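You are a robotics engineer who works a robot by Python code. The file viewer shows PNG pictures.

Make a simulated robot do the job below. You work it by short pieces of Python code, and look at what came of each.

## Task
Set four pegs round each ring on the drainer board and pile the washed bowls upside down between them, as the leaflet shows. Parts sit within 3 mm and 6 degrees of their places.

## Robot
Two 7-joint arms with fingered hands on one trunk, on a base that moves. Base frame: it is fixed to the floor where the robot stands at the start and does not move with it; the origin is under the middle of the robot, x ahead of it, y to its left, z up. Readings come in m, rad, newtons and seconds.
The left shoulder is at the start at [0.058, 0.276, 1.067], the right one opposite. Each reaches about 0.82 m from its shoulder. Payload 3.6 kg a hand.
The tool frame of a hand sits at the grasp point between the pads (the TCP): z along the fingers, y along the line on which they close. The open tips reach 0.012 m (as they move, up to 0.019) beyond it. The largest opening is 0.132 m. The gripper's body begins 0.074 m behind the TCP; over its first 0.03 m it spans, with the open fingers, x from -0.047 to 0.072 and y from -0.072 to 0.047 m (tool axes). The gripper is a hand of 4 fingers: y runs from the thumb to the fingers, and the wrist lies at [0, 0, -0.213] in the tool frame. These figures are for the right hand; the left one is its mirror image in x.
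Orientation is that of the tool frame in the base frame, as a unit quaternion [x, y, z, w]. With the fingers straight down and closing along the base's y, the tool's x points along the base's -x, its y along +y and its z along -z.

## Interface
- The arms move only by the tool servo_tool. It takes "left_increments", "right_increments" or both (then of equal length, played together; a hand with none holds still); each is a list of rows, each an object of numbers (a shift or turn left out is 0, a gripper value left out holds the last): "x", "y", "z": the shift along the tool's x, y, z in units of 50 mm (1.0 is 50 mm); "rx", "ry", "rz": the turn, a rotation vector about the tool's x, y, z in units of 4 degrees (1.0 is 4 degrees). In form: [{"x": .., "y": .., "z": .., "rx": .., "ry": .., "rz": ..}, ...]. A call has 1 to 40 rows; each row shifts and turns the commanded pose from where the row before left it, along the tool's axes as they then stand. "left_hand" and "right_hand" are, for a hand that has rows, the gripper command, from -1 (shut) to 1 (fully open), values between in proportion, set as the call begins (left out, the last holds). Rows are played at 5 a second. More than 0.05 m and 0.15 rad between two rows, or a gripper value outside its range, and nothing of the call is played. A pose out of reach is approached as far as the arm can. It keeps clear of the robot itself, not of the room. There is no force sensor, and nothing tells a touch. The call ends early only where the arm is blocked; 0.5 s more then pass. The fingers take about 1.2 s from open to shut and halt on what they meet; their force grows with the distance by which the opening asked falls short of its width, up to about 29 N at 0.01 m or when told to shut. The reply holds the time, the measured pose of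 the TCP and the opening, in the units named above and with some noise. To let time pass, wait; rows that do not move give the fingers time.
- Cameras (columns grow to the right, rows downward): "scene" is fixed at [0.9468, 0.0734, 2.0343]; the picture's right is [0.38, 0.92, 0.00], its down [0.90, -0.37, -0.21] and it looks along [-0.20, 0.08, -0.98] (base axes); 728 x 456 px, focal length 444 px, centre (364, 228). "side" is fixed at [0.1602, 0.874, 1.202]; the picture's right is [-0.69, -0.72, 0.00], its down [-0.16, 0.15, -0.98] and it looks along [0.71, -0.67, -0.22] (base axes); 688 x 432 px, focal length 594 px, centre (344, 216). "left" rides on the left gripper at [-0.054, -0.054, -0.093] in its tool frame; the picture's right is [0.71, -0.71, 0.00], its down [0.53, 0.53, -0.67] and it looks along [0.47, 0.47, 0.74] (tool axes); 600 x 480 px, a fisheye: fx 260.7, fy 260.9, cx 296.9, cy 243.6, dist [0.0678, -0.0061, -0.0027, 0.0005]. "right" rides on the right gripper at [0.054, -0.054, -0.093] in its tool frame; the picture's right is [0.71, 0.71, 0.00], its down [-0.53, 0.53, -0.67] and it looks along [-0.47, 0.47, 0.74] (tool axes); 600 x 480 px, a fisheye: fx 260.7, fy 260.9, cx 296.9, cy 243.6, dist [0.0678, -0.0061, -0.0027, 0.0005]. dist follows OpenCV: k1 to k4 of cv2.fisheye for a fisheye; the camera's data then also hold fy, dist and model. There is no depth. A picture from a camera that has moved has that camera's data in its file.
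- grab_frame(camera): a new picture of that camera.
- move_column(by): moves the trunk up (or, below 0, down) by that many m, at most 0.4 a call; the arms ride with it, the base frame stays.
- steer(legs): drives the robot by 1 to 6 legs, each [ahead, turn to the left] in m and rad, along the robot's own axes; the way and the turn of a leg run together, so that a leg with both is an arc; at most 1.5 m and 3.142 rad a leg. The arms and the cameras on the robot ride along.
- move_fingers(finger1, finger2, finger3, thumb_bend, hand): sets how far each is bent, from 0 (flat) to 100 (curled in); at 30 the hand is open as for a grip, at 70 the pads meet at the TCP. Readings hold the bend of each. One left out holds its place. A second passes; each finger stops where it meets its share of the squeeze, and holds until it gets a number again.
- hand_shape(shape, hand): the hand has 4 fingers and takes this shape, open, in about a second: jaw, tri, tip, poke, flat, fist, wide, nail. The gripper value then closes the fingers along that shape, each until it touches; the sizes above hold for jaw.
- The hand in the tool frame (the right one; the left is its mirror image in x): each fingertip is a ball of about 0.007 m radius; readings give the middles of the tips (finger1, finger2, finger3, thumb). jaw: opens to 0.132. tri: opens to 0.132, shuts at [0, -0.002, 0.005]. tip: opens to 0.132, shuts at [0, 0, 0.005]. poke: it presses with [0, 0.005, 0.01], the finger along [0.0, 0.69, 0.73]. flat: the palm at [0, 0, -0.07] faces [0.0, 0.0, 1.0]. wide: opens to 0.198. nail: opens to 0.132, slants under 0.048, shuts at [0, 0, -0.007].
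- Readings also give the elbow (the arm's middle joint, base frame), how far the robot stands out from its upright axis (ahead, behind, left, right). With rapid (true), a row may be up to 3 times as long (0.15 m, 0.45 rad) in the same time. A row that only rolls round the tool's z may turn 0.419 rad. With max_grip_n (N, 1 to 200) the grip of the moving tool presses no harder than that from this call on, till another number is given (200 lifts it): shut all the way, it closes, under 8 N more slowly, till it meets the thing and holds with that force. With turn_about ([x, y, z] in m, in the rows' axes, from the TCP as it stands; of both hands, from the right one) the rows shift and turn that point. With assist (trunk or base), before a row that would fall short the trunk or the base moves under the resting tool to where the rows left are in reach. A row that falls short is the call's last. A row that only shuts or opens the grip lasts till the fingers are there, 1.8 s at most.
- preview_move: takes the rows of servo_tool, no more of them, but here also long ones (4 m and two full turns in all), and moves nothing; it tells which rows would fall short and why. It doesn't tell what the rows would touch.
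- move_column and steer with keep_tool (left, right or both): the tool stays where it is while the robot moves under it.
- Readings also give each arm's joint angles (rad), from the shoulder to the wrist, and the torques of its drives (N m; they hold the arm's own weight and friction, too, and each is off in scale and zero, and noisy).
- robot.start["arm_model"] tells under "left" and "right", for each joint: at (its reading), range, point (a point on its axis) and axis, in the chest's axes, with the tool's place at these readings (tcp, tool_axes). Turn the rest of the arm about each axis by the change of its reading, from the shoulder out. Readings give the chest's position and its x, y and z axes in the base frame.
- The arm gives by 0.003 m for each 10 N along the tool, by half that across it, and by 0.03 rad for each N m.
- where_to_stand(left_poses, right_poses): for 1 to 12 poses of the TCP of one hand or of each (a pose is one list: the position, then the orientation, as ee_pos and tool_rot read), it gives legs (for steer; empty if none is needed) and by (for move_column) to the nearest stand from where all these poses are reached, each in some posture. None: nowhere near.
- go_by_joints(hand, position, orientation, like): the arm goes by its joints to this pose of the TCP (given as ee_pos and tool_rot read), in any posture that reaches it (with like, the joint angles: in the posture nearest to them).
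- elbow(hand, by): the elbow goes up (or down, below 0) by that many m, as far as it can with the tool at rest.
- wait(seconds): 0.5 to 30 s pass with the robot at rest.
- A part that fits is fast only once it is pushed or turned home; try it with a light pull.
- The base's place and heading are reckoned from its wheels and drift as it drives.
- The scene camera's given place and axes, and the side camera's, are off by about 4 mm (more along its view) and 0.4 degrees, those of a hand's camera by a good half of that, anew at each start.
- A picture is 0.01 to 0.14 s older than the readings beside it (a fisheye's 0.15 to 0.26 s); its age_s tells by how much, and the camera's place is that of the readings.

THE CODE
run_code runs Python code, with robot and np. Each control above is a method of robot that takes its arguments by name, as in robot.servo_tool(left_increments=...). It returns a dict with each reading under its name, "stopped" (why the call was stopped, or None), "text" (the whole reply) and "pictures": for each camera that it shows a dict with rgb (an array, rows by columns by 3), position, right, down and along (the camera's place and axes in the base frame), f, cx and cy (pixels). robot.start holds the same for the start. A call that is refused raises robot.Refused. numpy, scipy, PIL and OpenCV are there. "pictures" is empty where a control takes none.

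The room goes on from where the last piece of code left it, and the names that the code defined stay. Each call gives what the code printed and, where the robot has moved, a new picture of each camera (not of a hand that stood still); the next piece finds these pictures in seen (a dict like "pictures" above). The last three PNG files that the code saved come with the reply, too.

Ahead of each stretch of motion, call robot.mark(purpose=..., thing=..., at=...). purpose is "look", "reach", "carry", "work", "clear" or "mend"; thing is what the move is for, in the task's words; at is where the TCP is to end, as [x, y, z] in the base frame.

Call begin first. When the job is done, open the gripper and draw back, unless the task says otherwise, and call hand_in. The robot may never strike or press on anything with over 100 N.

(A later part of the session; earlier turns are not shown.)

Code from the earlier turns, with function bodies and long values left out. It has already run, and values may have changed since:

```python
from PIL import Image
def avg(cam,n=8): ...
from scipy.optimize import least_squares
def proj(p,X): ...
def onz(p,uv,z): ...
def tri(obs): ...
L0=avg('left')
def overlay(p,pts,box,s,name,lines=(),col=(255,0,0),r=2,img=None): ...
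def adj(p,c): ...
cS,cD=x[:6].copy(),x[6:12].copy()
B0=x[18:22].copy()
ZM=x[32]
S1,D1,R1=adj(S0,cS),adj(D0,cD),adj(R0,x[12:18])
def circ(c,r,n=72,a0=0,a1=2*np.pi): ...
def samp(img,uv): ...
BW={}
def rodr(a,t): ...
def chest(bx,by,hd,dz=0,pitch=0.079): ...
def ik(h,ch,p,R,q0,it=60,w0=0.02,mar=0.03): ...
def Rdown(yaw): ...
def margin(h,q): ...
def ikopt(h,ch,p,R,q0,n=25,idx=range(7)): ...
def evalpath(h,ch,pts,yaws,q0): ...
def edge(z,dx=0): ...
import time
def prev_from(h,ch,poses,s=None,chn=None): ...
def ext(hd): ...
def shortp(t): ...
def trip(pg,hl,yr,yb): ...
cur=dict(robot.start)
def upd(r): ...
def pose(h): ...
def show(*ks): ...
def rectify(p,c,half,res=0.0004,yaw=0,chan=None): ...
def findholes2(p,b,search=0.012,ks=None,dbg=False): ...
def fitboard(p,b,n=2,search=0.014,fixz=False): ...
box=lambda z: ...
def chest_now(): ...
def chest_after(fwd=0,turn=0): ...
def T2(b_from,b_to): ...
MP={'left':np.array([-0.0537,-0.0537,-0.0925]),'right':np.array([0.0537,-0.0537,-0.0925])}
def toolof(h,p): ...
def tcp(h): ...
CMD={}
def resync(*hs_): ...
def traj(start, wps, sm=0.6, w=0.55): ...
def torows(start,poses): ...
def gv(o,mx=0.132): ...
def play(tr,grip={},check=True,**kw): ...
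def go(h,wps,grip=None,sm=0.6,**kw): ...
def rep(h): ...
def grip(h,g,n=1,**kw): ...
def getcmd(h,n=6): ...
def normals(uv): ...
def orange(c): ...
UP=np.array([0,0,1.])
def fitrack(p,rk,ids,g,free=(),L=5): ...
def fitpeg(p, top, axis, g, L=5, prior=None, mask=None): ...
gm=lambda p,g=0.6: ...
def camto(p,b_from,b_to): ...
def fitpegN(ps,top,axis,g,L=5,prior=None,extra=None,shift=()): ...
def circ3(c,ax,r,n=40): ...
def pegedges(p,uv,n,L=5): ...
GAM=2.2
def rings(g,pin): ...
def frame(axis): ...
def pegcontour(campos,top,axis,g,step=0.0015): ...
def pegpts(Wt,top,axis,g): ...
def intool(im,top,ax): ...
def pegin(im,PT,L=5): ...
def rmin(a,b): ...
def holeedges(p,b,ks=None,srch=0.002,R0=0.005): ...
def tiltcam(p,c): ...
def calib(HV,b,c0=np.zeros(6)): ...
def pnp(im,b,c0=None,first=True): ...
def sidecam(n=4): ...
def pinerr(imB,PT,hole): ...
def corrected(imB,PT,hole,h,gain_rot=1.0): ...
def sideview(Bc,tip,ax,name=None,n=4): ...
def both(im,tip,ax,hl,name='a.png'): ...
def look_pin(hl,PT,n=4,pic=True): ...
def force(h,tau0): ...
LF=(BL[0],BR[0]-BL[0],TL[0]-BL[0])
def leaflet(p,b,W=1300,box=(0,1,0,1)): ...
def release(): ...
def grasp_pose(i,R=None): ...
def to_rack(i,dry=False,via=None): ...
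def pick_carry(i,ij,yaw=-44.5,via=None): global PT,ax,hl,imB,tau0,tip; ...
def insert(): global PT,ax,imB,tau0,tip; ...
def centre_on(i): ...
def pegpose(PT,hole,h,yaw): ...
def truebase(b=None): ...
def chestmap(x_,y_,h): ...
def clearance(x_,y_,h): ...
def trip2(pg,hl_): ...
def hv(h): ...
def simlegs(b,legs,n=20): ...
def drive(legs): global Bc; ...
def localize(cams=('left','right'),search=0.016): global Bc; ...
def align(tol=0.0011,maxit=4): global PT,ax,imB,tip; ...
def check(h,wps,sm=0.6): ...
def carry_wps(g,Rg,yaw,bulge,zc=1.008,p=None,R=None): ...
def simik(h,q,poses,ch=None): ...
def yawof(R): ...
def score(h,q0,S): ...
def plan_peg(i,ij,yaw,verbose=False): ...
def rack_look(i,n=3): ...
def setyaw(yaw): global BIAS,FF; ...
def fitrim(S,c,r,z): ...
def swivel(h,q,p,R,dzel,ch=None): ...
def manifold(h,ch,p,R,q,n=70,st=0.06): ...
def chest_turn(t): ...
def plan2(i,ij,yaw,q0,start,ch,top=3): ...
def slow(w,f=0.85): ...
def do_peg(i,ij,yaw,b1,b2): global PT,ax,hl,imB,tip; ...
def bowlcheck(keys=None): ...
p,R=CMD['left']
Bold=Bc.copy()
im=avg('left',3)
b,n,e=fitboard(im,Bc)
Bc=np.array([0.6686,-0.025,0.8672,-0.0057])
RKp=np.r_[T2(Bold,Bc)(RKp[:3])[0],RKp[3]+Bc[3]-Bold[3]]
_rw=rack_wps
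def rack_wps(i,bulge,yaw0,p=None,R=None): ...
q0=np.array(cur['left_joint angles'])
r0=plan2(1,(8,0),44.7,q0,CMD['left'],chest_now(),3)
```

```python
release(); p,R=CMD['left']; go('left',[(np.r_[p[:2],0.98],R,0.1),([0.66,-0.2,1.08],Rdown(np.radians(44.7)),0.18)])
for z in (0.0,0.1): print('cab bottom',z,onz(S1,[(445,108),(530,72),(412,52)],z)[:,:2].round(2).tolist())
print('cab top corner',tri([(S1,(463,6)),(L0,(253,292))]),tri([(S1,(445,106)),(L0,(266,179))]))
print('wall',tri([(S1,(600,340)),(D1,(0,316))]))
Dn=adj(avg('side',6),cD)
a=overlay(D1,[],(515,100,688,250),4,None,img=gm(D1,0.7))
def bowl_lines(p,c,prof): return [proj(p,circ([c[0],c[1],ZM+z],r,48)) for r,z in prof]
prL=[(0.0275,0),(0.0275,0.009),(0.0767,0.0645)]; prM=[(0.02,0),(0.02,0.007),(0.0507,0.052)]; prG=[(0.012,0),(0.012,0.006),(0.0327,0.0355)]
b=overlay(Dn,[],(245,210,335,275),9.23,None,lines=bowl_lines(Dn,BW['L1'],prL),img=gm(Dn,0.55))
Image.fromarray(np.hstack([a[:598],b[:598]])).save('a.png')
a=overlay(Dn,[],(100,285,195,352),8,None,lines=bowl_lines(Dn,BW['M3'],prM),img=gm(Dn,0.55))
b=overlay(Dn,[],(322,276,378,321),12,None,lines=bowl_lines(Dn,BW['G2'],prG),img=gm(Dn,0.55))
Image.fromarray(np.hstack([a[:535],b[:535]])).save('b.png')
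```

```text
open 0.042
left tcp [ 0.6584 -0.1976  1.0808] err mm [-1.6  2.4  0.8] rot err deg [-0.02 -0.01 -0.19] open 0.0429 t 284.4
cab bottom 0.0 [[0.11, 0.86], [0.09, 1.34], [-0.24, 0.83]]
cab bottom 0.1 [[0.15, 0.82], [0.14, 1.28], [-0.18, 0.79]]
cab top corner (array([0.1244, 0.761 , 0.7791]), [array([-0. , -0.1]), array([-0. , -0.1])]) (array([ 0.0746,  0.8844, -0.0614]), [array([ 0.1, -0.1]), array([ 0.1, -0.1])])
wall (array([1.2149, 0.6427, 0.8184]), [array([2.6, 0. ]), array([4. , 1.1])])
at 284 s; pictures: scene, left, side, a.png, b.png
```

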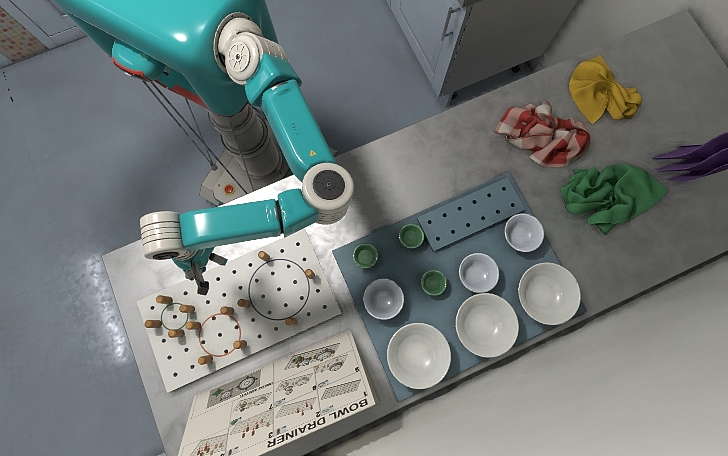

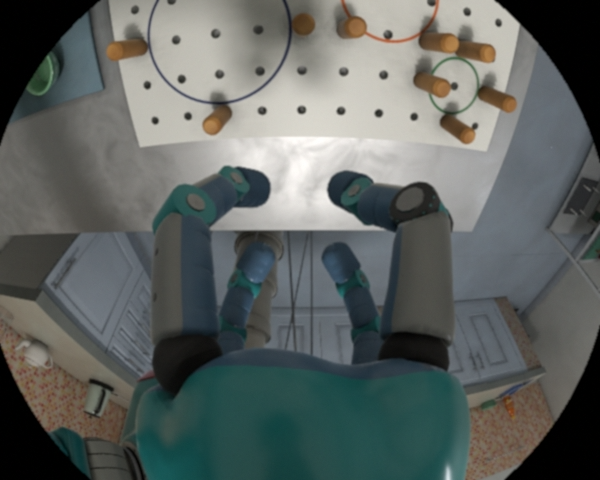

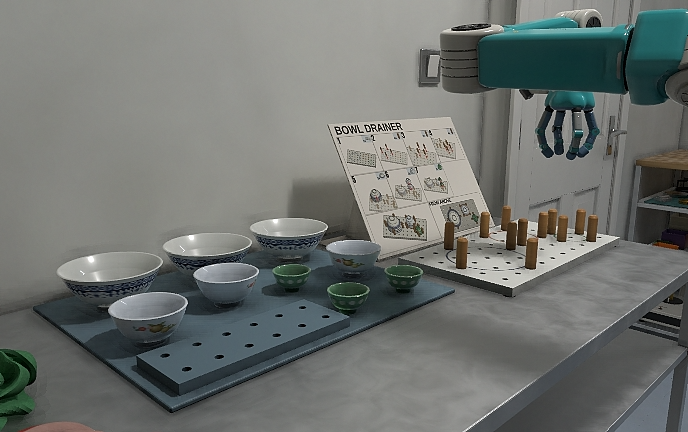

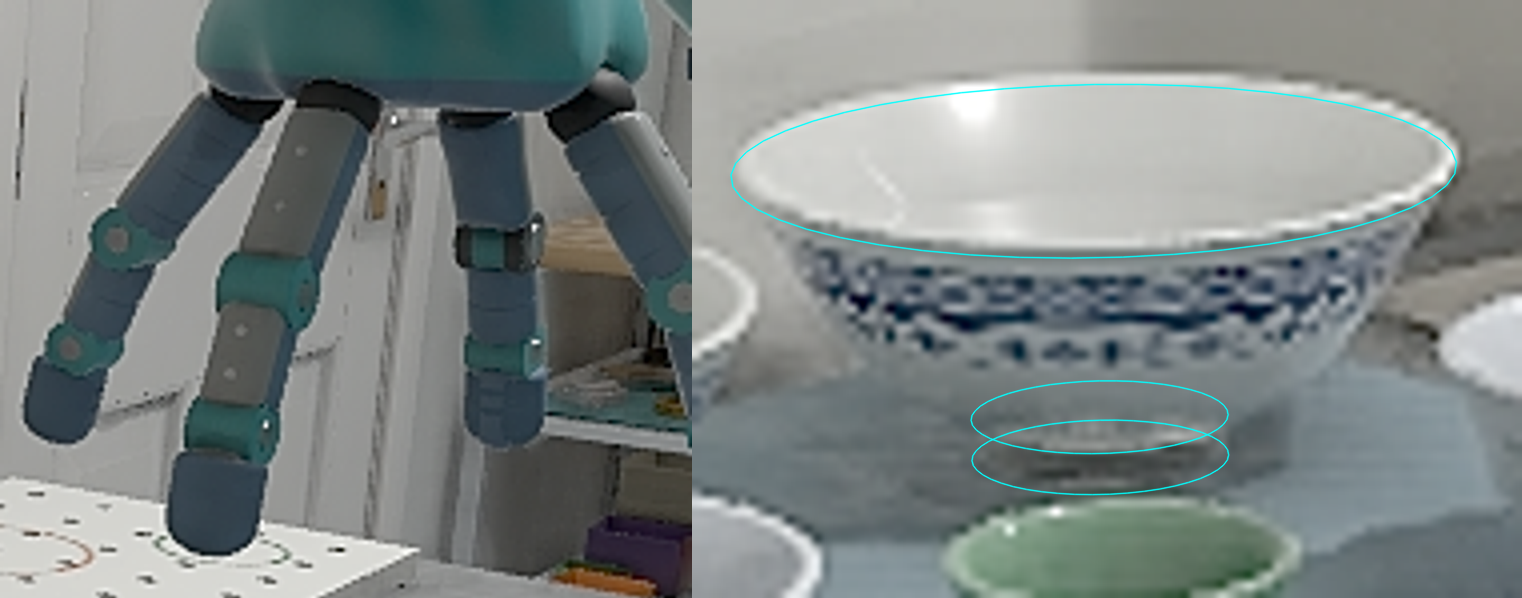

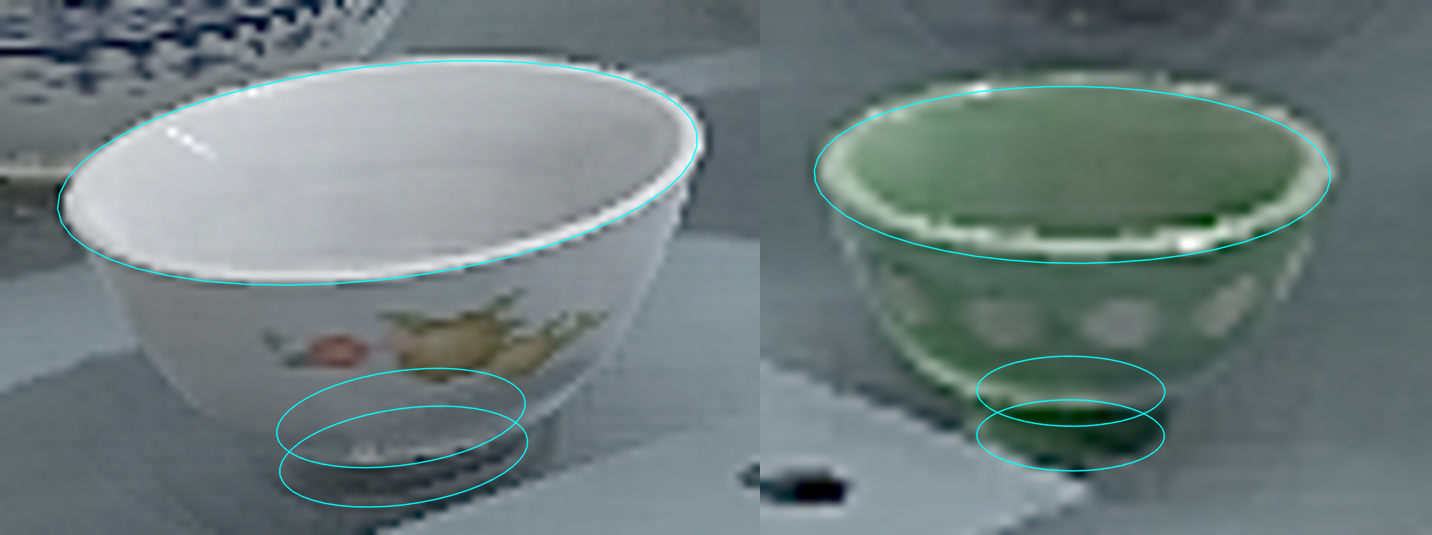

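```python
BD={'G':dict(R=0.0327,H=0.038,fr=0.012,fh=0.007),'M':dict(R=0.0507,H=0.053,fr=0.020,fh=0.008),'L':dict(R=0.0767,H=0.067,fr=0.0275,fh=0.0095)}
tb=truebase(); print(tb)
def shoulder(b,side=1): return b[:2]+rodr([0,0,1],b[2])[:2,:2]@[0.022,side*0.2825]
for t1,s,t2 in ((-108,0.28,-88),(-106,0.28,-92),(-110,0.28,-90),(-108,0.26,-92)):
    legs=[[0,np.radians(t1)-tb[2]],[-s,np.radians(t2-t1)]]; e,mc=simlegs(tb,legs); print(t1,s,t2,e,round(mc,3),shoulder(e),np.linalg.norm(shoulder(e)-BW['L1'][:2]))
# robot-frame helper
def rframe(ch=None):
    c,R=ch or chest_now(); h=np.arctan2(R[1,0],R[0,0]); return np.r_[c[:2],0],rodr([0,0,1],h)
def RF(p,R=None,ch=None):
    o,Rz=rframe(ch); return (o+Rz@np.array(p,float),None if R is None else Rz@R)
def Rside(h,yaw,tilt=90):
    # hand turned from pointing down to pointing inward, about the robot's x
    return rodr([1,0,0],np.radians(-tilt if h=='left' else tilt))@Rdown(np.radians(yaw))
ch=chest_now(); qL=np.array(cur['left_joint angles']); qR=np.array(cur['right_joint angles']); resync('right')
for yaw in (-135,-90,-45,0,45,90,135):
    Rr=Rside('right',yaw); w=[(*RF([0.42,-0.25,1.2],Rside('right',yaw,30)),0.2),(*RF([0.47,-0.14,1.06],Rr),0.2)]
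    S_=simik('right',qR,traj(CMD['right'],w)); cam=Rr@MP['right']
    w2=[(*RF([0.47,-0.22,1.06],Rside('right',yaw,60)),0.2),(*RF([0.52,-0.32,1.03],Rside('right',yaw,0)),0.2),(*RF([0.52,-0.32,0.93],Rside('right',yaw,0)),0.2)]
    S2_=simik('right',S_[-1,:7],traj(w[-1][:2],w2))
    print('R',yaw,cam.round(2),np.round(score('right',qR,S_[3:]),2),S_[-1,:7].round(2),round(S_[-1,-1],2),np.round(score('right',S_[-1,:7],S2_),2),S2_[-1,:7].round(2))
for yaw in (-135,-90,-45,0,45,90,135):
    Rl=Rside('left',yaw); w=[(*RF([0.45,0.2,1.08],Rside('left',yaw,0)),0.2),(*RF([0.47,-0.05,1.06],Rl),0.2)]
    S_=simik('left',qL,traj(CMD['left'],w)); print('L',yaw,(Rl@MP['left']).round(2),np.round(score('left',qL,S_),2),S_[-1,:7].round(2),round(S_[-1,-1],2))
```

```text
[ 0.1396 -0.0675 -0.9079]
-108 0.28 -88 [ 0.1958  0.2147 -1.5359] 0.03 [0.4789 0.2026] 0.5763369154180334
-106 0.28 -92 [ 0.2028  0.2147 -1.6057] 0.031 [0.4844 0.1829] 0.5700496457438456
-110 0.28 -90 [ 0.2064  0.2132 -1.5708] 0.02 [0.4889 0.1912] 0.5657401598499772
-108 0.26 -92 [ 0.2041  0.1941 -1.6057] 0.026 [0.4857 0.1622] 0.5686161149216507
R -135 [-0.   -0.09  0.08] [0.   0.23 0.  ] [ 0.76  0.96 -0.91  1.53  2.86 -0.94  0.62] 1.11 [0.   0.09 0.  ] [ 1.4   1.01 -1.61  1.43  1.69 -1.2   1.45]
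R -90 [-0.05 -0.09  0.05] [0.04 0.23 0.  ] [ 0.75  0.95 -0.87  1.53  2.83 -0.95 -0.14] 1.1 [0.04 0.09 0.  ] [ 1.37  1.01 -1.57  1.43  1.67 -1.22  0.67]
R -45 [-0.08 -0.09  0.  ] [0.14 0.22 0.  ] [ 0.67  0.89 -0.73  1.53  2.67 -0.99 -0.81] 1.08 [0.19 0.08 0.  ] [ 1.27  1.   -1.4   1.43  1.58 -1.31 -0.11]
R 0 [-0.05 -0.09 -0.05] [0.22 0.36 0.  ] [ 0.61  0.82 -0.6   1.52  2.53 -1.04 -1.5 ] 1.06 [0.33 0.08 0.  ] [ 1.18  0.99 -1.26  1.43  1.5  -1.39 -0.9 ]
R 45 [-0.   -0.09 -0.08] [0.15 0.3  0.  ] [ 0.57  0.75 -0.49  1.52  2.41 -1.09 -2.21] 1.04 [0.41 0.07 0.  ] [ 1.11  0.96 -1.14  1.42  1.43 -1.46 -1.69]
R 90 [ 0.05 -0.09 -0.05] [0.07 0.22 0.  ] [ 0.54  0.68 -0.39  1.52  2.3  -1.15 -2.93] 1.02 [0.07 0.07 0.  ] [ 1.06  0.94 -1.03  1.42  1.37 -1.52 -2.49]
R 135 [ 0.08 -0.09  0.  ] [0.   0.36 0.16] [ 0.34 -0.2   0.45  1.68  1.42 -1.99 -3.  ] 0.94 [0.   0.57 0.15] [ 1.52  1.07 -1.79  1.57  1.62 -1.08 -3.  ]
L -135 [-0.08  0.09  0.  ] [0.   0.62 0.  ] [ 1.06  0.63 -1.22  1.49 -0.09  0.55  2.05] 1.12
L -90 [-0.05  0.09  0.05] [0.   0.93 0.08] [ 1.33  0.67 -1.64  1.5   0.64  0.63  2.31] 1.19
L -45 [0.   0.09 0.08] [0.17 0.11 0.  ] [ 0.66  0.26 -0.49  1.48 -1.25  0.94 -1.97] 0.99
L 0 [0.05 0.09 0.05] [0.17 0.11 0.  ] [ 0.66  0.26 -0.49  1.48 -1.25  0.94 -1.18] 1.0
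L 45 [0.08 0.09 0.  ] [0.18 0.11 0.  ] [ 0.66  0.26 -0.49  1.48 -1.25  0.94 -0.4 ] 1.0
L 90 [ 0.05  0.09 -0.05] [0.19 0.11 0.  ] [ 0.66  0.27 -0.49  1.48 -1.24  0.93  0.39] 1.0
L 135 [ 0.    0.09 -0.08] [0.19 0.16 0.  ] [ 0.66  0.27 -0.5   1.48 -1.24  0.93  1.17] 1.0
at 284 s; pictures: none, as the robot has not moved
```

```python
robot.mark(purpose='reach',thing='large bowl',at=[1.054,0.169,0.92])
upd(robot.hand_shape(shape='wide',hand='left')); show('left_fingertips','left_opening','left_bend')
tb=truebase(); drive([[0,np.radians(-107)-tb[2]],[-0.28,np.radians(15)]]); tb=localize(search=0.02)
print(shoulder(tb),np.linalg.norm(shoulder(tb)-BW['L1'][:2]))
```

```text
left_fingertips [[-0.1025, 0.0001, -0.0165], [-0.0001, 0.1009, -0.014], [0.1028, -0.0002, -0.0166], [0.0006, -0.1044, -0.0174]]
left_opening 0.196
left_bend [0.0, 0.0, 0.0, 5.0]
expected [ 0.2051  0.2142 -1.6057] min clearance 0.028 odometry [ 0.2009  0.1995 -1.5982]
left [ 0.667  -0.0339  0.8656 -0.0106] 10 0.12
right [ 0.6766 -0.0352  0.8672 -0.0072] 1 0.0
base [ 0.2012  0.2061 -1.5933] -91.3 clearance 0.05
[0.4831 0.1778] 0.5712070548621861
at 290 s; pictures: scene, right, left, side
```

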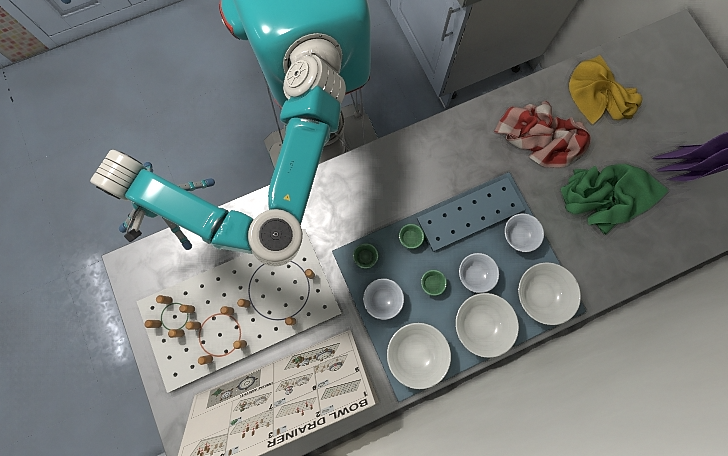

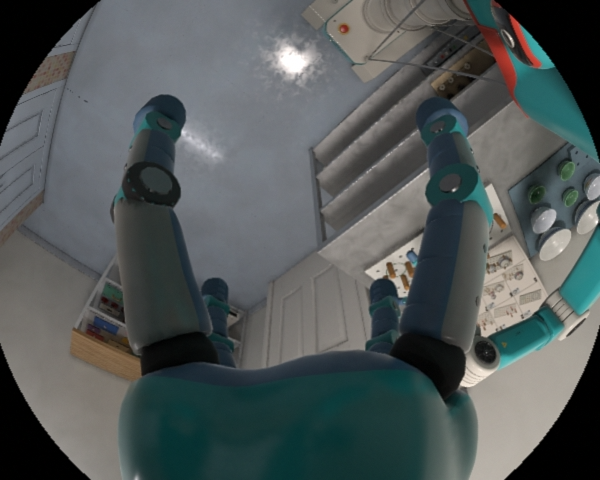

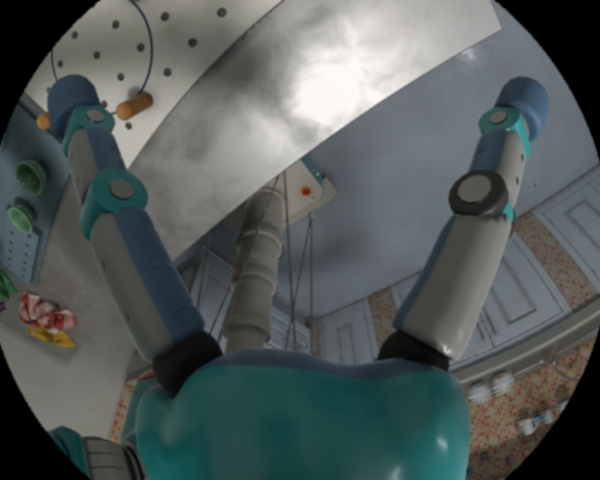

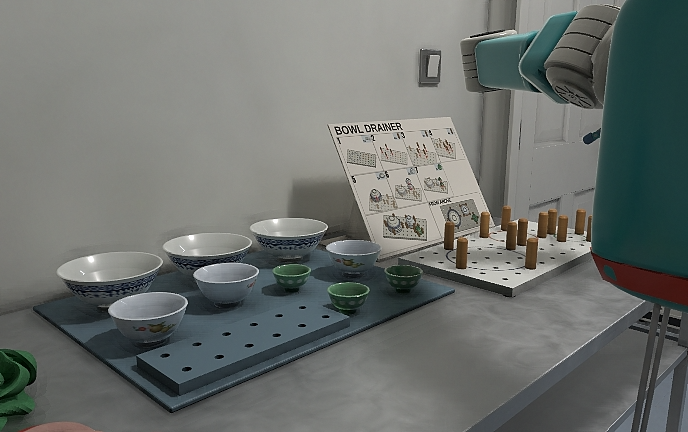

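```python
def toodo(P): return T2(B0,Bc)(P)[0]
def dyaw(): return np.degrees(Bc[3]-B0[3])
def gw(o): return gv(o,0.198)
def simcheck(h,w,start=None,q0=None,ch=None):
    q0=np.array(cur[h+'_joint angles']) if q0 is None else q0; S_=simik(h,q0,traj(start or CMD[h],w),ch)
    m,s,e=score(h,q0,S_); print(h,'margin %.2f step %.2f err %.3f'%(m,s,e),S_[-1,:7].round(2),'elbow min z %.2f'%S_[:,-1].min()); return S_
CMD['left']=getcmd('left')
c=toodo(BW['L1'][:3]); print(c,yawof(CMD['left'][1])); Rb=Rdown(np.radians(45+dyaw()))
w=[([0.72,0.02,1.05],Rdown(np.radians(35)),0.2),([0.88,c[1],1.0],Rb,0.2),([c[0],c[1],0.975],Rb,0.17),([c[0],c[1],0.945],Rb,0.08)]
S_=simcheck('left',w+[([c[0],c[1],0.915],Rb,0.05)])
go('left',w,grip=gw(0.186)); show('left_fingertips','left_joint angles')
Lb=avg('left',4)
overlay(Lb,[],(0,0,600,400),2,'a.png',lines=[proj(Lb,circ([c[0],c[1],0.9205],0.0767,120))])
```

```text
[1.052  0.126  0.9203] 5.0245122866245255
left margin 0.00 step 0.30 err 0.007 [ 0.62  1.71 -2.5   0.74  0.39  1.04 -0.93] elbow min z 1.24
Traceback (most recent call last):
  File "code74", line 12, in <module>
    go('left',w,grip=gw(0.186)); show('left_fingertips','left_joint angles')
    ~~^^^^^^^^^^^^^^^^^^^^^^^^^
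  File "code20", line 44, in go
    r=play({h:traj(CMD[h],wps,sm)},{} if grip is None else {h:grip},**kw); rep(h); return r
  File "code20", line 38, in play
    if 'fall short' in t: raise RuntimeError(t[:600])
                          ^^^^^^^^^^^^^^^^^^^^^^^^^^^
RuntimeError: left hand would fall short: row 11, 12, 13, 14 (row 11: joint 2 at its end (1 is at the shoulder); short by 0.019 m and 0.017 rad; another posture of the arm reaches the last pose; with assist the robot looks for a place from which the rows are in reach)
left fingertips at the last pose, as now bent (base frame): [[1.129, 0.197, 0.963], [0.982, 0.203, 0.963], [0.975, 0.056, 0.963], [1.122, 0.05, 0.962]]
at 290 s; pictures: scene, side
```

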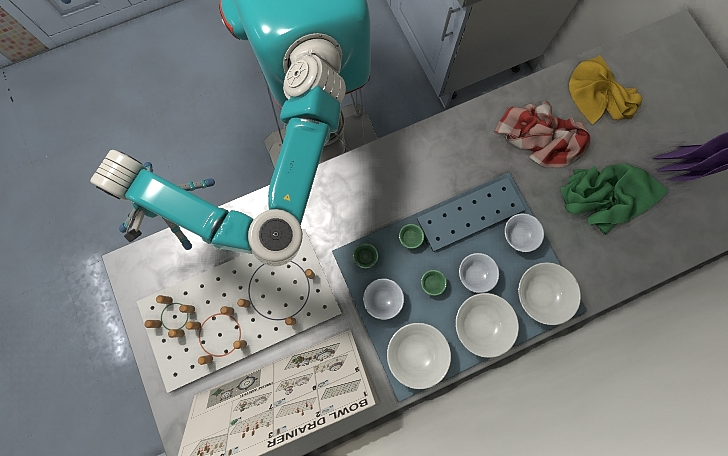

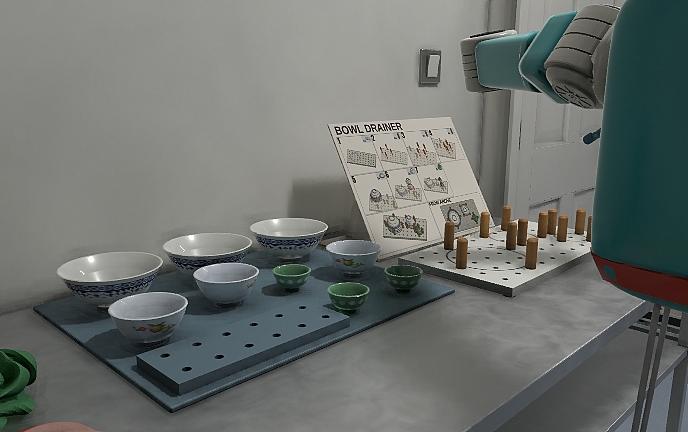

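```python
def leafdist(Pm):
    o,u,v=LF; d=Pm-o; a=np.clip(d@u/(u@u),0,1); b=np.clip(d@v/(v@v),0,1.0); return np.linalg.norm(d-a[:,None]*u-b[:,None]*v,axis=1)
def handpts(h,rt,extra=None):
    a=np.array([[1,0],[0,1],[-1,0],[0,-1.]]); P=[np.c_[a*(rt+0.008),np.full(4,0.008)],np.c_[a*max(rt*0.8,0.05),np.full(4,-0.04)],np.c_[a*0.05,np.full(4,-0.1)],np.c_[a*0.05,np.full(4,-0.2)],[MP[h]*[1.25,1.25,1.0]],[MP[h]*[1.25,1.25,1.3]]]
    if extra is not None: P.append(extra)
    return np.concatenate(P)
def obst(h,poses,rt,extra=None):
    hp=handpts(h,rt,extra); Tm=T2(Bc,B0); W=Tm(np.concatenate([p+hp@R.T for p,R in poses])); return min(leafdist(W).min(),1.2-W[:,0].max())
def search(h,mk,n,rt,q0=None,start=None,extra=None,ch=None,seed=0,top=2,need=0.025,endcost=None):
    rg=np.random.default_rng(seed); q0=np.array(cur[h+'_joint angles']) if q0 is None else q0; start=start or CMD[h]; out=[]
    for k in range(n):
        w=mk(rg); t=traj(start,w); d=obst(h,t,rt,extra)
        if d<need: continue
        S_=simik(h,q0,t,ch); m,s,e=score(h,q0,S_[1:] if margin(h,q0).min()<0.1 else S_)
        if e>1e-3: continue
        out.append((-min(m,0.3)*5+max(s,0.15)*3+len(t)*0.02-min(d,0.05)*10+(endcost(S_[-1]) if endcost else 0),m,s,d,w,S_))
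    out.sort(key=lambda o:o[0])
    for o in out[:top]: print(np.round(o[:4],2),[np.round(x_[0],2).tolist() for x_ in o[4]],o[5][-1,:7].round(2),'elbow z',o[5][:,-1].min().round(2))
    return out
show('left_joint angles','left_elbow'); print(CMD['left'][0])
def mk(rg):
    z=rg.uniform(0.99,1.05)
    return [([rg.uniform(0.68,0.84),rg.uniform(-0.25,-0.1),z],Rdown(np.radians(25)),0.2),([rg.uniform(0.85,0.95),rg.uniform(0.02,0.13),min(z,1.0)],Rb,0.2),([c[0],c[1],0.975],Rb,0.15),([c[0],c[1],0.945],Rb,0.08),([c[0],c[1],0.915],Rb,0.05)]
t0=time.time(); o=search('left',mk,25,0.1); print(time.time()-t0)
```

```text
left_joint angles [1.068, 1.311, -0.778, 1.92, -1.501, 1.761, 0.991]
left_elbow [0.7291, -0.0424, 1.2389]
[ 0.525  -0.2411  1.08  ]
[0.26 0.12 0.24 0.04] [[0.78, -0.14, 1.04], [0.9, 0.12, 1.0], [1.05, 0.13, 0.98], [1.05, 0.13, 0.94], [1.05, 0.13, 0.92]] [ 0.58  1.72 -2.44  0.74  0.36  1.04 -0.92] elbow z 1.24
[0.44 0.11 0.25 0.03] [[0.79, -0.11, 1.03], [0.86, 0.1, 1.0], [1.05, 0.13, 0.98], [1.05, 0.13, 0.94], [1.05, 0.13, 0.92]] [ 0.58  1.72 -2.43  0.74  0.36  1.04 -0.92] elbow z 1.24
1.1395726203918457
at 290 s; pictures: none, as the robot has not moved
```

```python
o=search('left',mk,80,0.1,seed=1); w=o[0][4]; qend=o[0][5][-1,:7]
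bowlpts=lambda k,z0: np.concatenate([circ([0,0,z0],BD[k]['R'],12),circ([0,0,z0+BD[k]['H']],BD[k]['fr'],6)])
def mkb(rg):
    e,Re=RF([0.45,0.27,1.07],Rdown(np.radians(60)))
    return [([c[0],c[1],0.99],Rb,0.08),([rg.uniform(0.85,0.95),rg.uniform(0.05,0.13),1.02],Rb,0.16),([rg.uniform(0.7,0.84),rg.uniform(-0.22,-0.08),1.04],Rdown(np.radians(10)),0.18),(e,Re,0.18)]
ob=search('left',mkb,40,0.085,q0=qend,start=w[-1][:2],extra=bowlpts('L',-0.006))
if ob:
    go('left',w[:-1],grip=gw(0.186)); show('left_fingertips','left_joint angles')
    Lb=avg('left',4)
    overlay(Lb,[],(0,0,600,400),2,'a.png',lines=[proj(Lb,circ([c[0],c[1],0.9205],0.0767,120))])
```

```text
[0.09 0.16 0.23 0.03] [[0.71, -0.15, 1.01], [0.93, 0.13, 1.0], [1.05, 0.13, 0.98], [1.05, 0.13, 0.94], [1.05, 0.13, 0.92]] [ 0.56  1.72 -2.4   0.74  0.34  1.03 -0.91] elbow z 1.24
[0.19 0.15 0.23 0.03] [[0.68, -0.15, 1.01], [0.92, 0.11, 1.0], [1.05, 0.13, 0.98], [1.05, 0.13, 0.94], [1.05, 0.13, 0.92]] [ 0.57  1.72 -2.41  0.74  0.34  1.04 -0.91] elbow z 1.24
[0.32 0.14 0.29 0.05] [[1.05, 0.13, 0.99], [0.93, 0.12, 1.02], [0.78, -0.12, 1.04], [0.44, -0.27, 1.07]] [ 1.23  1.07 -0.93  1.82 -1.56  1.75  0.46] elbow z 1.23
[0.34 0.15 0.29 0.04] [[1.05, 0.13, 0.99], [0.92, 0.1, 1.02], [0.8, -0.17, 1.04], [0.44, -0.27, 1.07]] [ 1.27  1.1  -0.99  1.82 -1.53  1.71  0.46] elbow z 1.24
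left tcp [1.0494 0.1256 0.9461] err mm [-2.6 -0.4  1.1] rot err deg [ 0.16 -0.03 -0.04] open 0.1893 t 295.4
left_fingertips [[-0.0972, 0.0001, -0.0092], [-0.0003, 0.0971, -0.0108], [0.0975, -0.0001, -0.0118], [0.0005, -0.1008, -0.0133]]
left_joint angles [0.583, 1.843, -2.241, 0.812, 0.113, 1.037, -0.831]
at 295 s; pictures: scene, left, side, a.png
```

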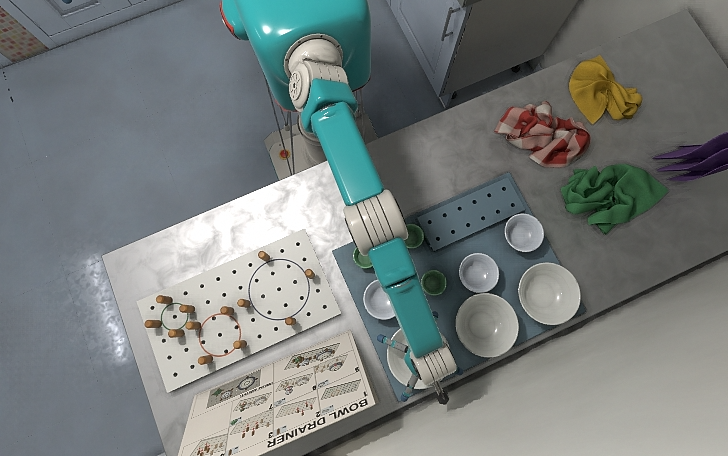

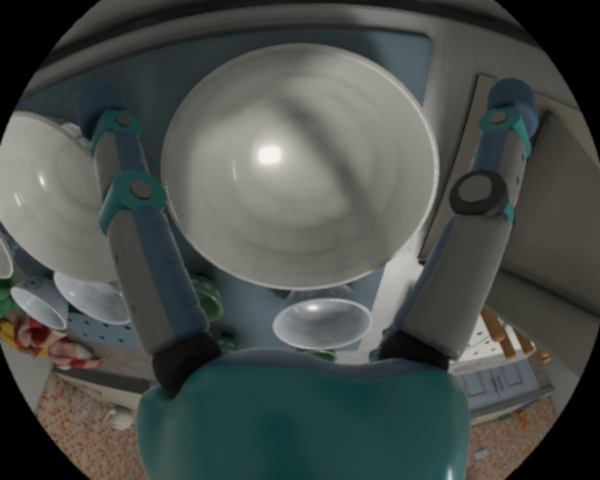

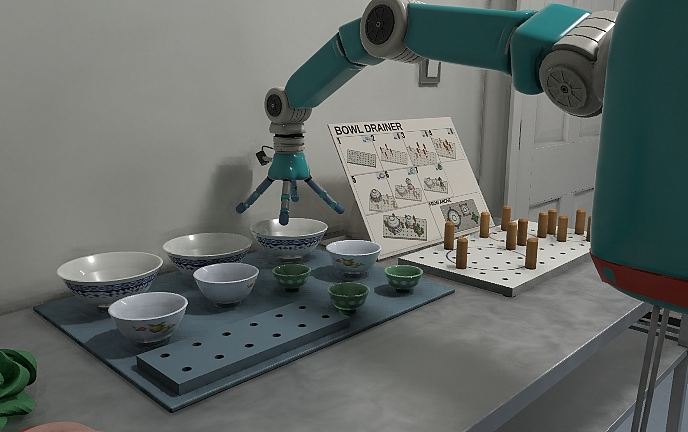

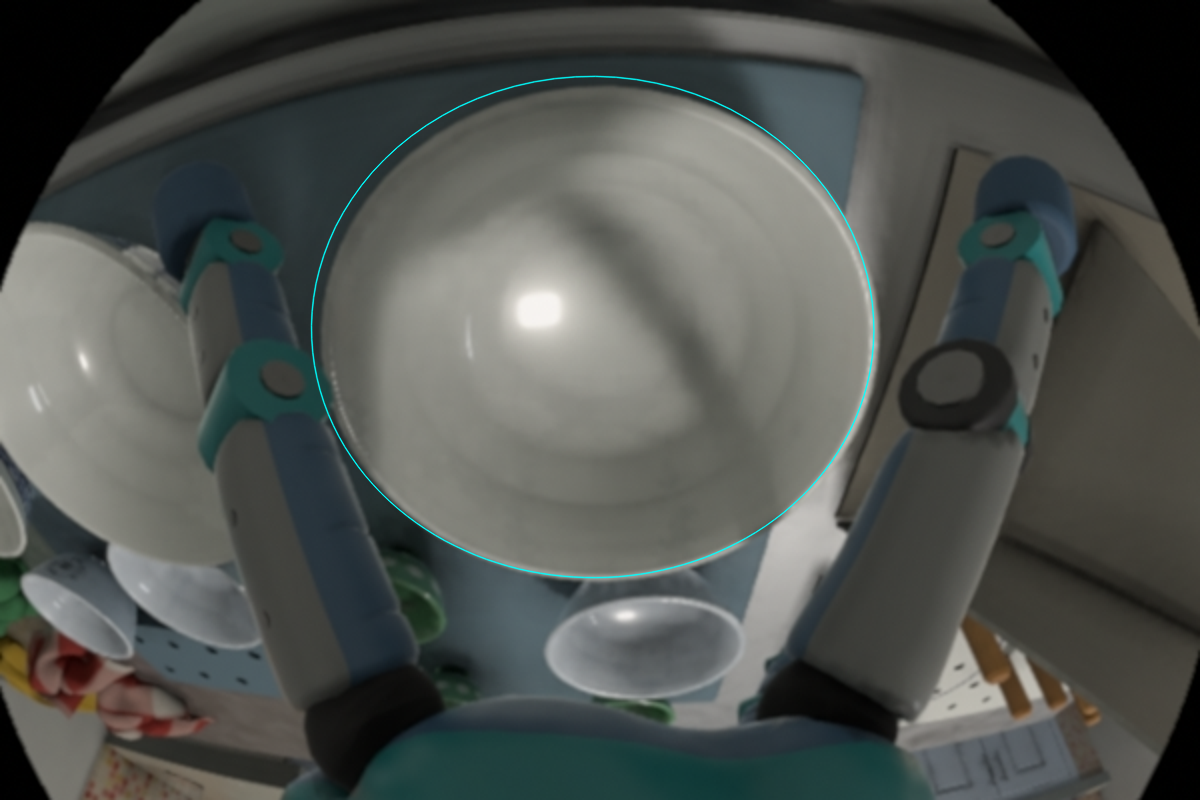

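```python
def lin(c): return (c/255.)**GAM
def edgescan(p,uv,n,L,sign=0,minc=7):
    s=np.arange(-L-2,L+2.01,0.25); pr=samp(p['rgb'],(uv[:,None]+n[:,None]*s[None,:,None]).reshape(-1,2)).reshape(len(uv),len(s),3)
    d=np.zeros(pr.shape[:2]); df=pr[:,8:]-pr[:,:-8]; d[:,4:-4]=np.linalg.norm(df,axis=2)
    if sign: d[:,4:-4]*=np.where(df.sum(2)*sign>0,1,0.35)
    dl=np.zeros(pr.shape[:2]); dl[:,4:-4]=np.linalg.norm(lin(pr[:,8:])-lin(pr[:,:-8]),axis=2)
    d2=d*np.exp(-0.5*(s/(1.2*L))**2); d2[:,:8]=0; d2[:,-8:]=0; k=d2.argmax(1); off=np.full(len(uv),np.nan)
    for i,j in enumerate(k):
        if d[i,j]<minc*1.7 or j<=8 or j>=len(s)-9: continue
        j=j-3+dl[i,j-3:j+4].argmax(); a,b,c_=dl[i,j-1:j+2]; den=a-2*b+c_
        off[i]=s[j]+(0.25*0.5*(a-c_)/den if den<0 else 0)
    H,W=p['rgb'].shape[:2]; off[(uv[:,0]<L+3)|(uv[:,0]>W-L-3)|(uv[:,1]<L+3)|(uv[:,1]>H-L-3)]=np.nan
    return off
def ringuv(p,c,ax,R,t,n=120):
    e1=np.cross(ax,[0.3,0.5,0.81]); e1/=np.linalg.norm(e1); e2=np.cross(ax,e1); a=np.linspace(0,2*np.pi,n,endpoint=False)
    rad=np.outer(np.cos(a),e1)+np.outer(np.sin(a),e2); X=c+(R-t)*rad; tg=np.cross(ax,rad); v=X-p['position']; m=np.cross(tg,v); m/=np.linalg.norm(m,axis=1)[:,None]
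    uv0=proj(p,X); nn=normals(uv0); uv=proj(p,X+t*m); flip=((uv-uv0)*nn).sum(1)<0; m[flip]*=-1
    return proj(p,X+t*m),rad
def handmask(p,uv):
    # true where the point is not on the palm
    return ~((uv[:,1]>347+np.clip(abs(uv[:,0]-300)-90,0,None)*0.5)&(abs(uv[:,0]-303)<175))
def fitring(p,c,ax,R,t=0.0017,Ls=(9,4,2.5),sign=-1,tiltw=0,freeR=False,keep=None,zw=0):
    c0=np.array(c,float); a0=np.array(ax,float); e1=np.cross(a0,[0.3,0.5,0.81]); e1/=np.linalg.norm(e1); e2=np.cross(a0,e1); v=np.zeros(6)
    def un(v): a=a0+v[3]*e1+v[4]*e2; return c0+v[:3],a/np.linalg.norm(a),R+v[5]
    for it,L in enumerate(Ls):
        uv,rad=ringuv(p,*un(v),t); n=normals(uv); off=edgescan(p,uv,n,L,sign); ok=~np.isnan(off)&handmask(p,uv)
        if keep is not None: ok&=keep(uv,rad)
        e=(uv+n*np.nan_to_num(off)[:,None])[ok]
        def f(v): return np.r_[((ringuv(p,*un(v),t)[0][ok]-e)*n[ok]).sum(1),np.repeat(v[3:5]*(tiltw+(60 if it==0 else 0)),8),np.repeat(v[5]*(0 if freeR else 3e3),30),np.repeat(v[:3]@a0*zw,8)]
        s=least_squares(f,v,loss='cauchy',f_scale=0.25*L,x_scale=[.001]*3+[.02,.02,.001]); v=s.x
    r_=abs(s.fun[:ok.sum()]); return (*un(v),e,(r_<0.7).sum(),np.median(r_))
def left_rim(k,c,ax=UP,im=None,**kw):
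    im=im or avg('left',3); c2,a2,R2,e,n,m=fitring(im,c,ax,BD[k]['R'],**kw); pt,Rt=toolof('left',im)
    print('rim',c2,'in tool',(Rt.T@(c2-pt)*1e3).round(1),'axis deg',np.degrees(Rt.T@a2)[:2].round(1),'R %.4f'%R2,n,round(m,2)); return im,c2,a2,e
im,c2,a2,e=left_rim('L',[c[0],c[1],0.919],im=Lb)
AIMB=np.array([0.001,0.002,0])
pt,Rt=toolof('left',im); err=(c2-Rt@AIMB-pt)*[1,1,0]; p,R=CMD['left']; dz=(c2[2]-0.0045)-pt[2]; print(err,dz)
go('left',[(p+err+[0,0,-0.008],R,0.04),(p+err+[0,0,dz],R,0.05)],sm=0.4)
im,c3,a3,e=left_rim('L',c2)
overlay(im,e,(0,0,600,400),2,'a.png',lines=[ringuv(im,c3,a3,0.0767,0.0017)[0]])
```

```text
rim [1.0497 0.1239 0.9194] in tool [ 0.9 -1.5 26.6] axis deg [-0.   0.3] R 0.0767 106 0.16
[ 0.0024 -0.0024 -0.    ] -0.03115438218057054
left tcp [1.053  0.1235 0.9138] err mm [-1.5 -0.  -0. ] rot err deg [ 0.04  0.1  -0.06] open 0.1892 t 296.9
rim [1.0498 0.1254 0.9177] in tool [ 1.1  3.6 -3.9] axis deg [-1.6 -0.5] R 0.0767 61 0.25
at 297 s; pictures: scene, left, side, a.png
```

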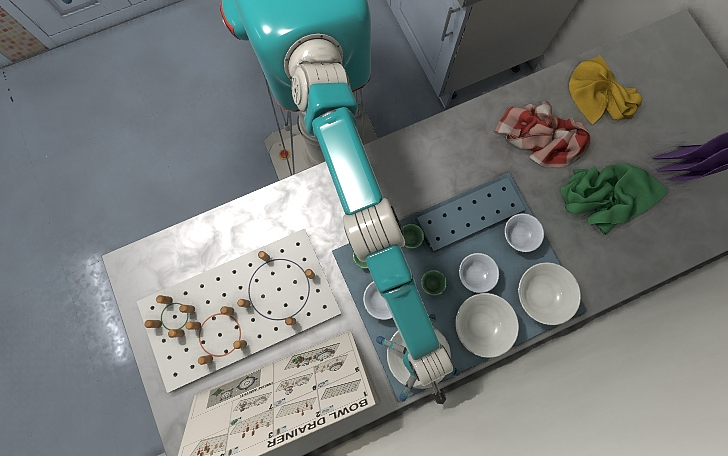

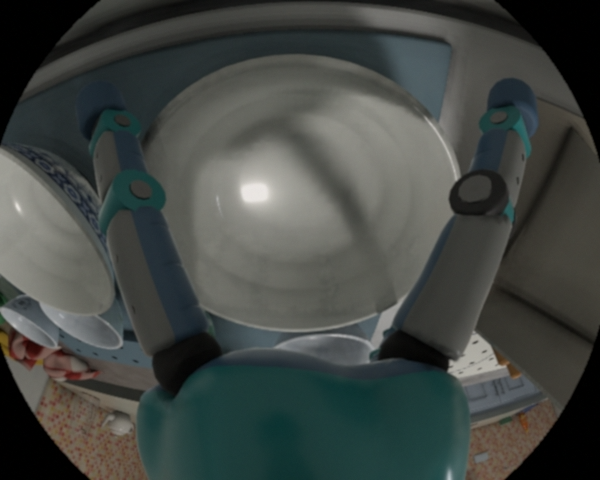

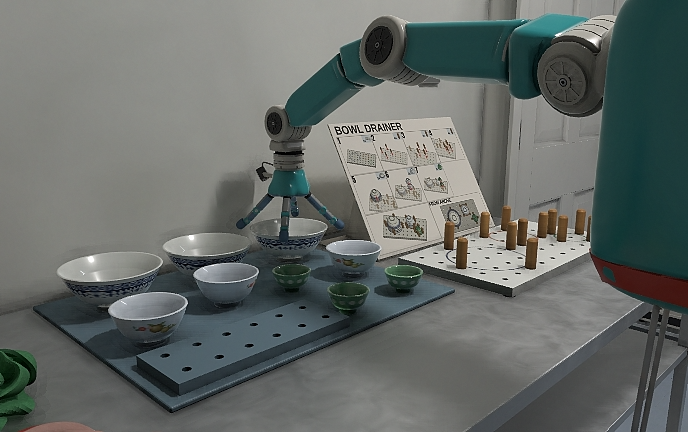

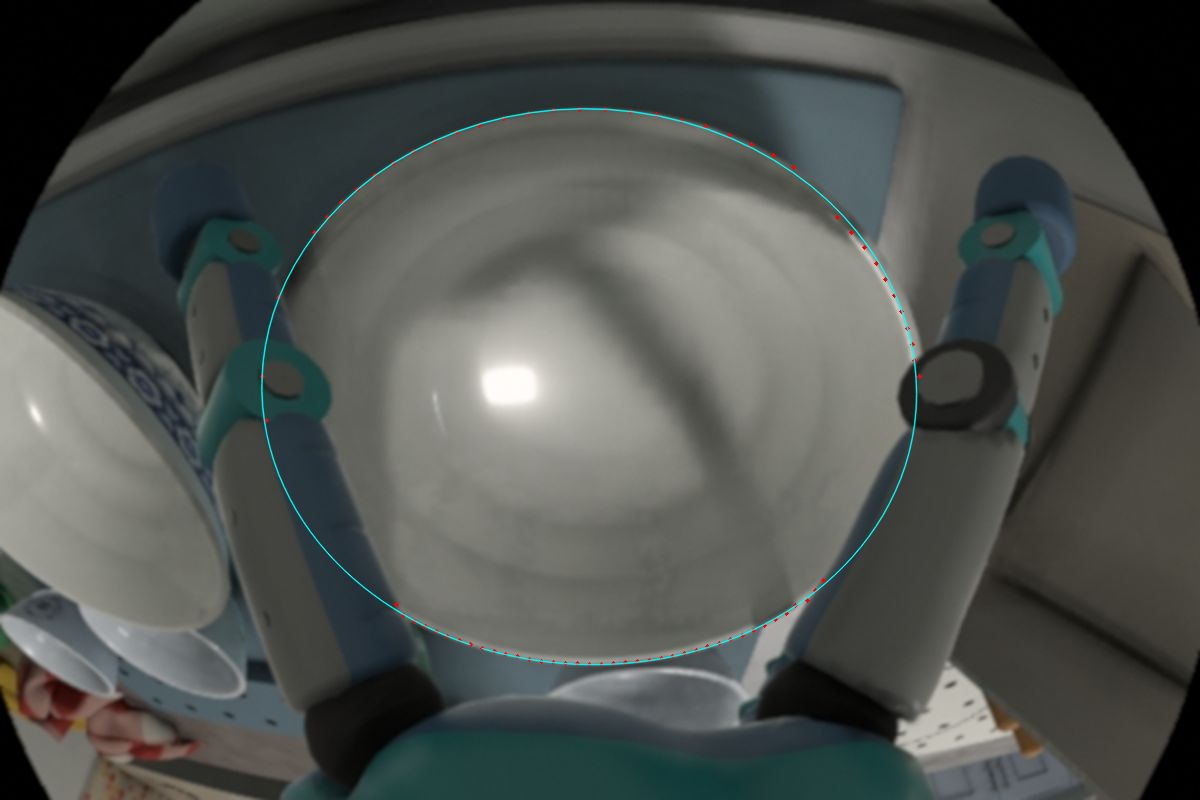

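```python
p,R=CMD['left']
play({'left':[(p+[0,0,-0.002],R)]*5},{'left':gw(0.125)}); rep('left'); show('left_fingertips','left_bend','left_joint torques')
tau0=np.array(cur['left_joint torques'])
im,c3,a3,e=left_rim('L',c2,tiltw=20)
robot.mark(purpose='carry',thing='large bowl',at=[0.769,-0.094,0.935])
p,R=CMD['left']; go('left',[(p+[0,0,0.025],R,0.04)],sm=0.4); show('left_fingertips'); print('F',force('left',tau0))
im,c4,a4,e=left_rim('L',c3+[0,0,0.025],tiltw=20)
Dn=adj(avg('side',3),cD); overlay(Dn,[],(225,150,360,275),7,'a.png',img=gm(Dn,0.7))
```

```text
left tcp [1.0541 0.1251 0.9141] err mm [-0.3  1.6  2.3] rot err deg [ 0.33 -0.23 -0.08] open 0.1531 t 298.4
left_fingertips [[-0.082, 0.0002, -0.0007], [-0.0006, 0.0815, -0.0015], [0.0804, -0.0006, -0.0002], [0.0003, -0.078, 0.001]]
left_bend [21.0, 22.0, 23.0, 20.0]
left_joint torques [0.79, 13.14, -0.21, -4.19, 0.09, -0.2, 0.05]
rim [1.0509 0.1258 0.9198] in tool [ 1.9  2.7 -5.7] axis deg [-0.2  0. ] R 0.0767 49 0.14
left tcp [1.0536 0.1226 0.9347] err mm [-0.8 -1.  -2.1] rot err deg [-0.04  0.08  0.01] open 0.1487 t 300.1
left_fingertips [[-0.082, 0.0002, -0.0007], [-0.0006, 0.0815, -0.0015], [0.0804, -0.0006, -0.0002], [-0.0005, -0.0789, 0.0008]]
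F [ -0.016   -1.2206 -11.035 ]
rim [1.0504 0.1231 0.9402] in tool [ 2.   2.6 -5.5] axis deg [-0.4  0.4] R 0.0767 48 0.12
at 300 s; pictures: scene, left, side, a.png
```

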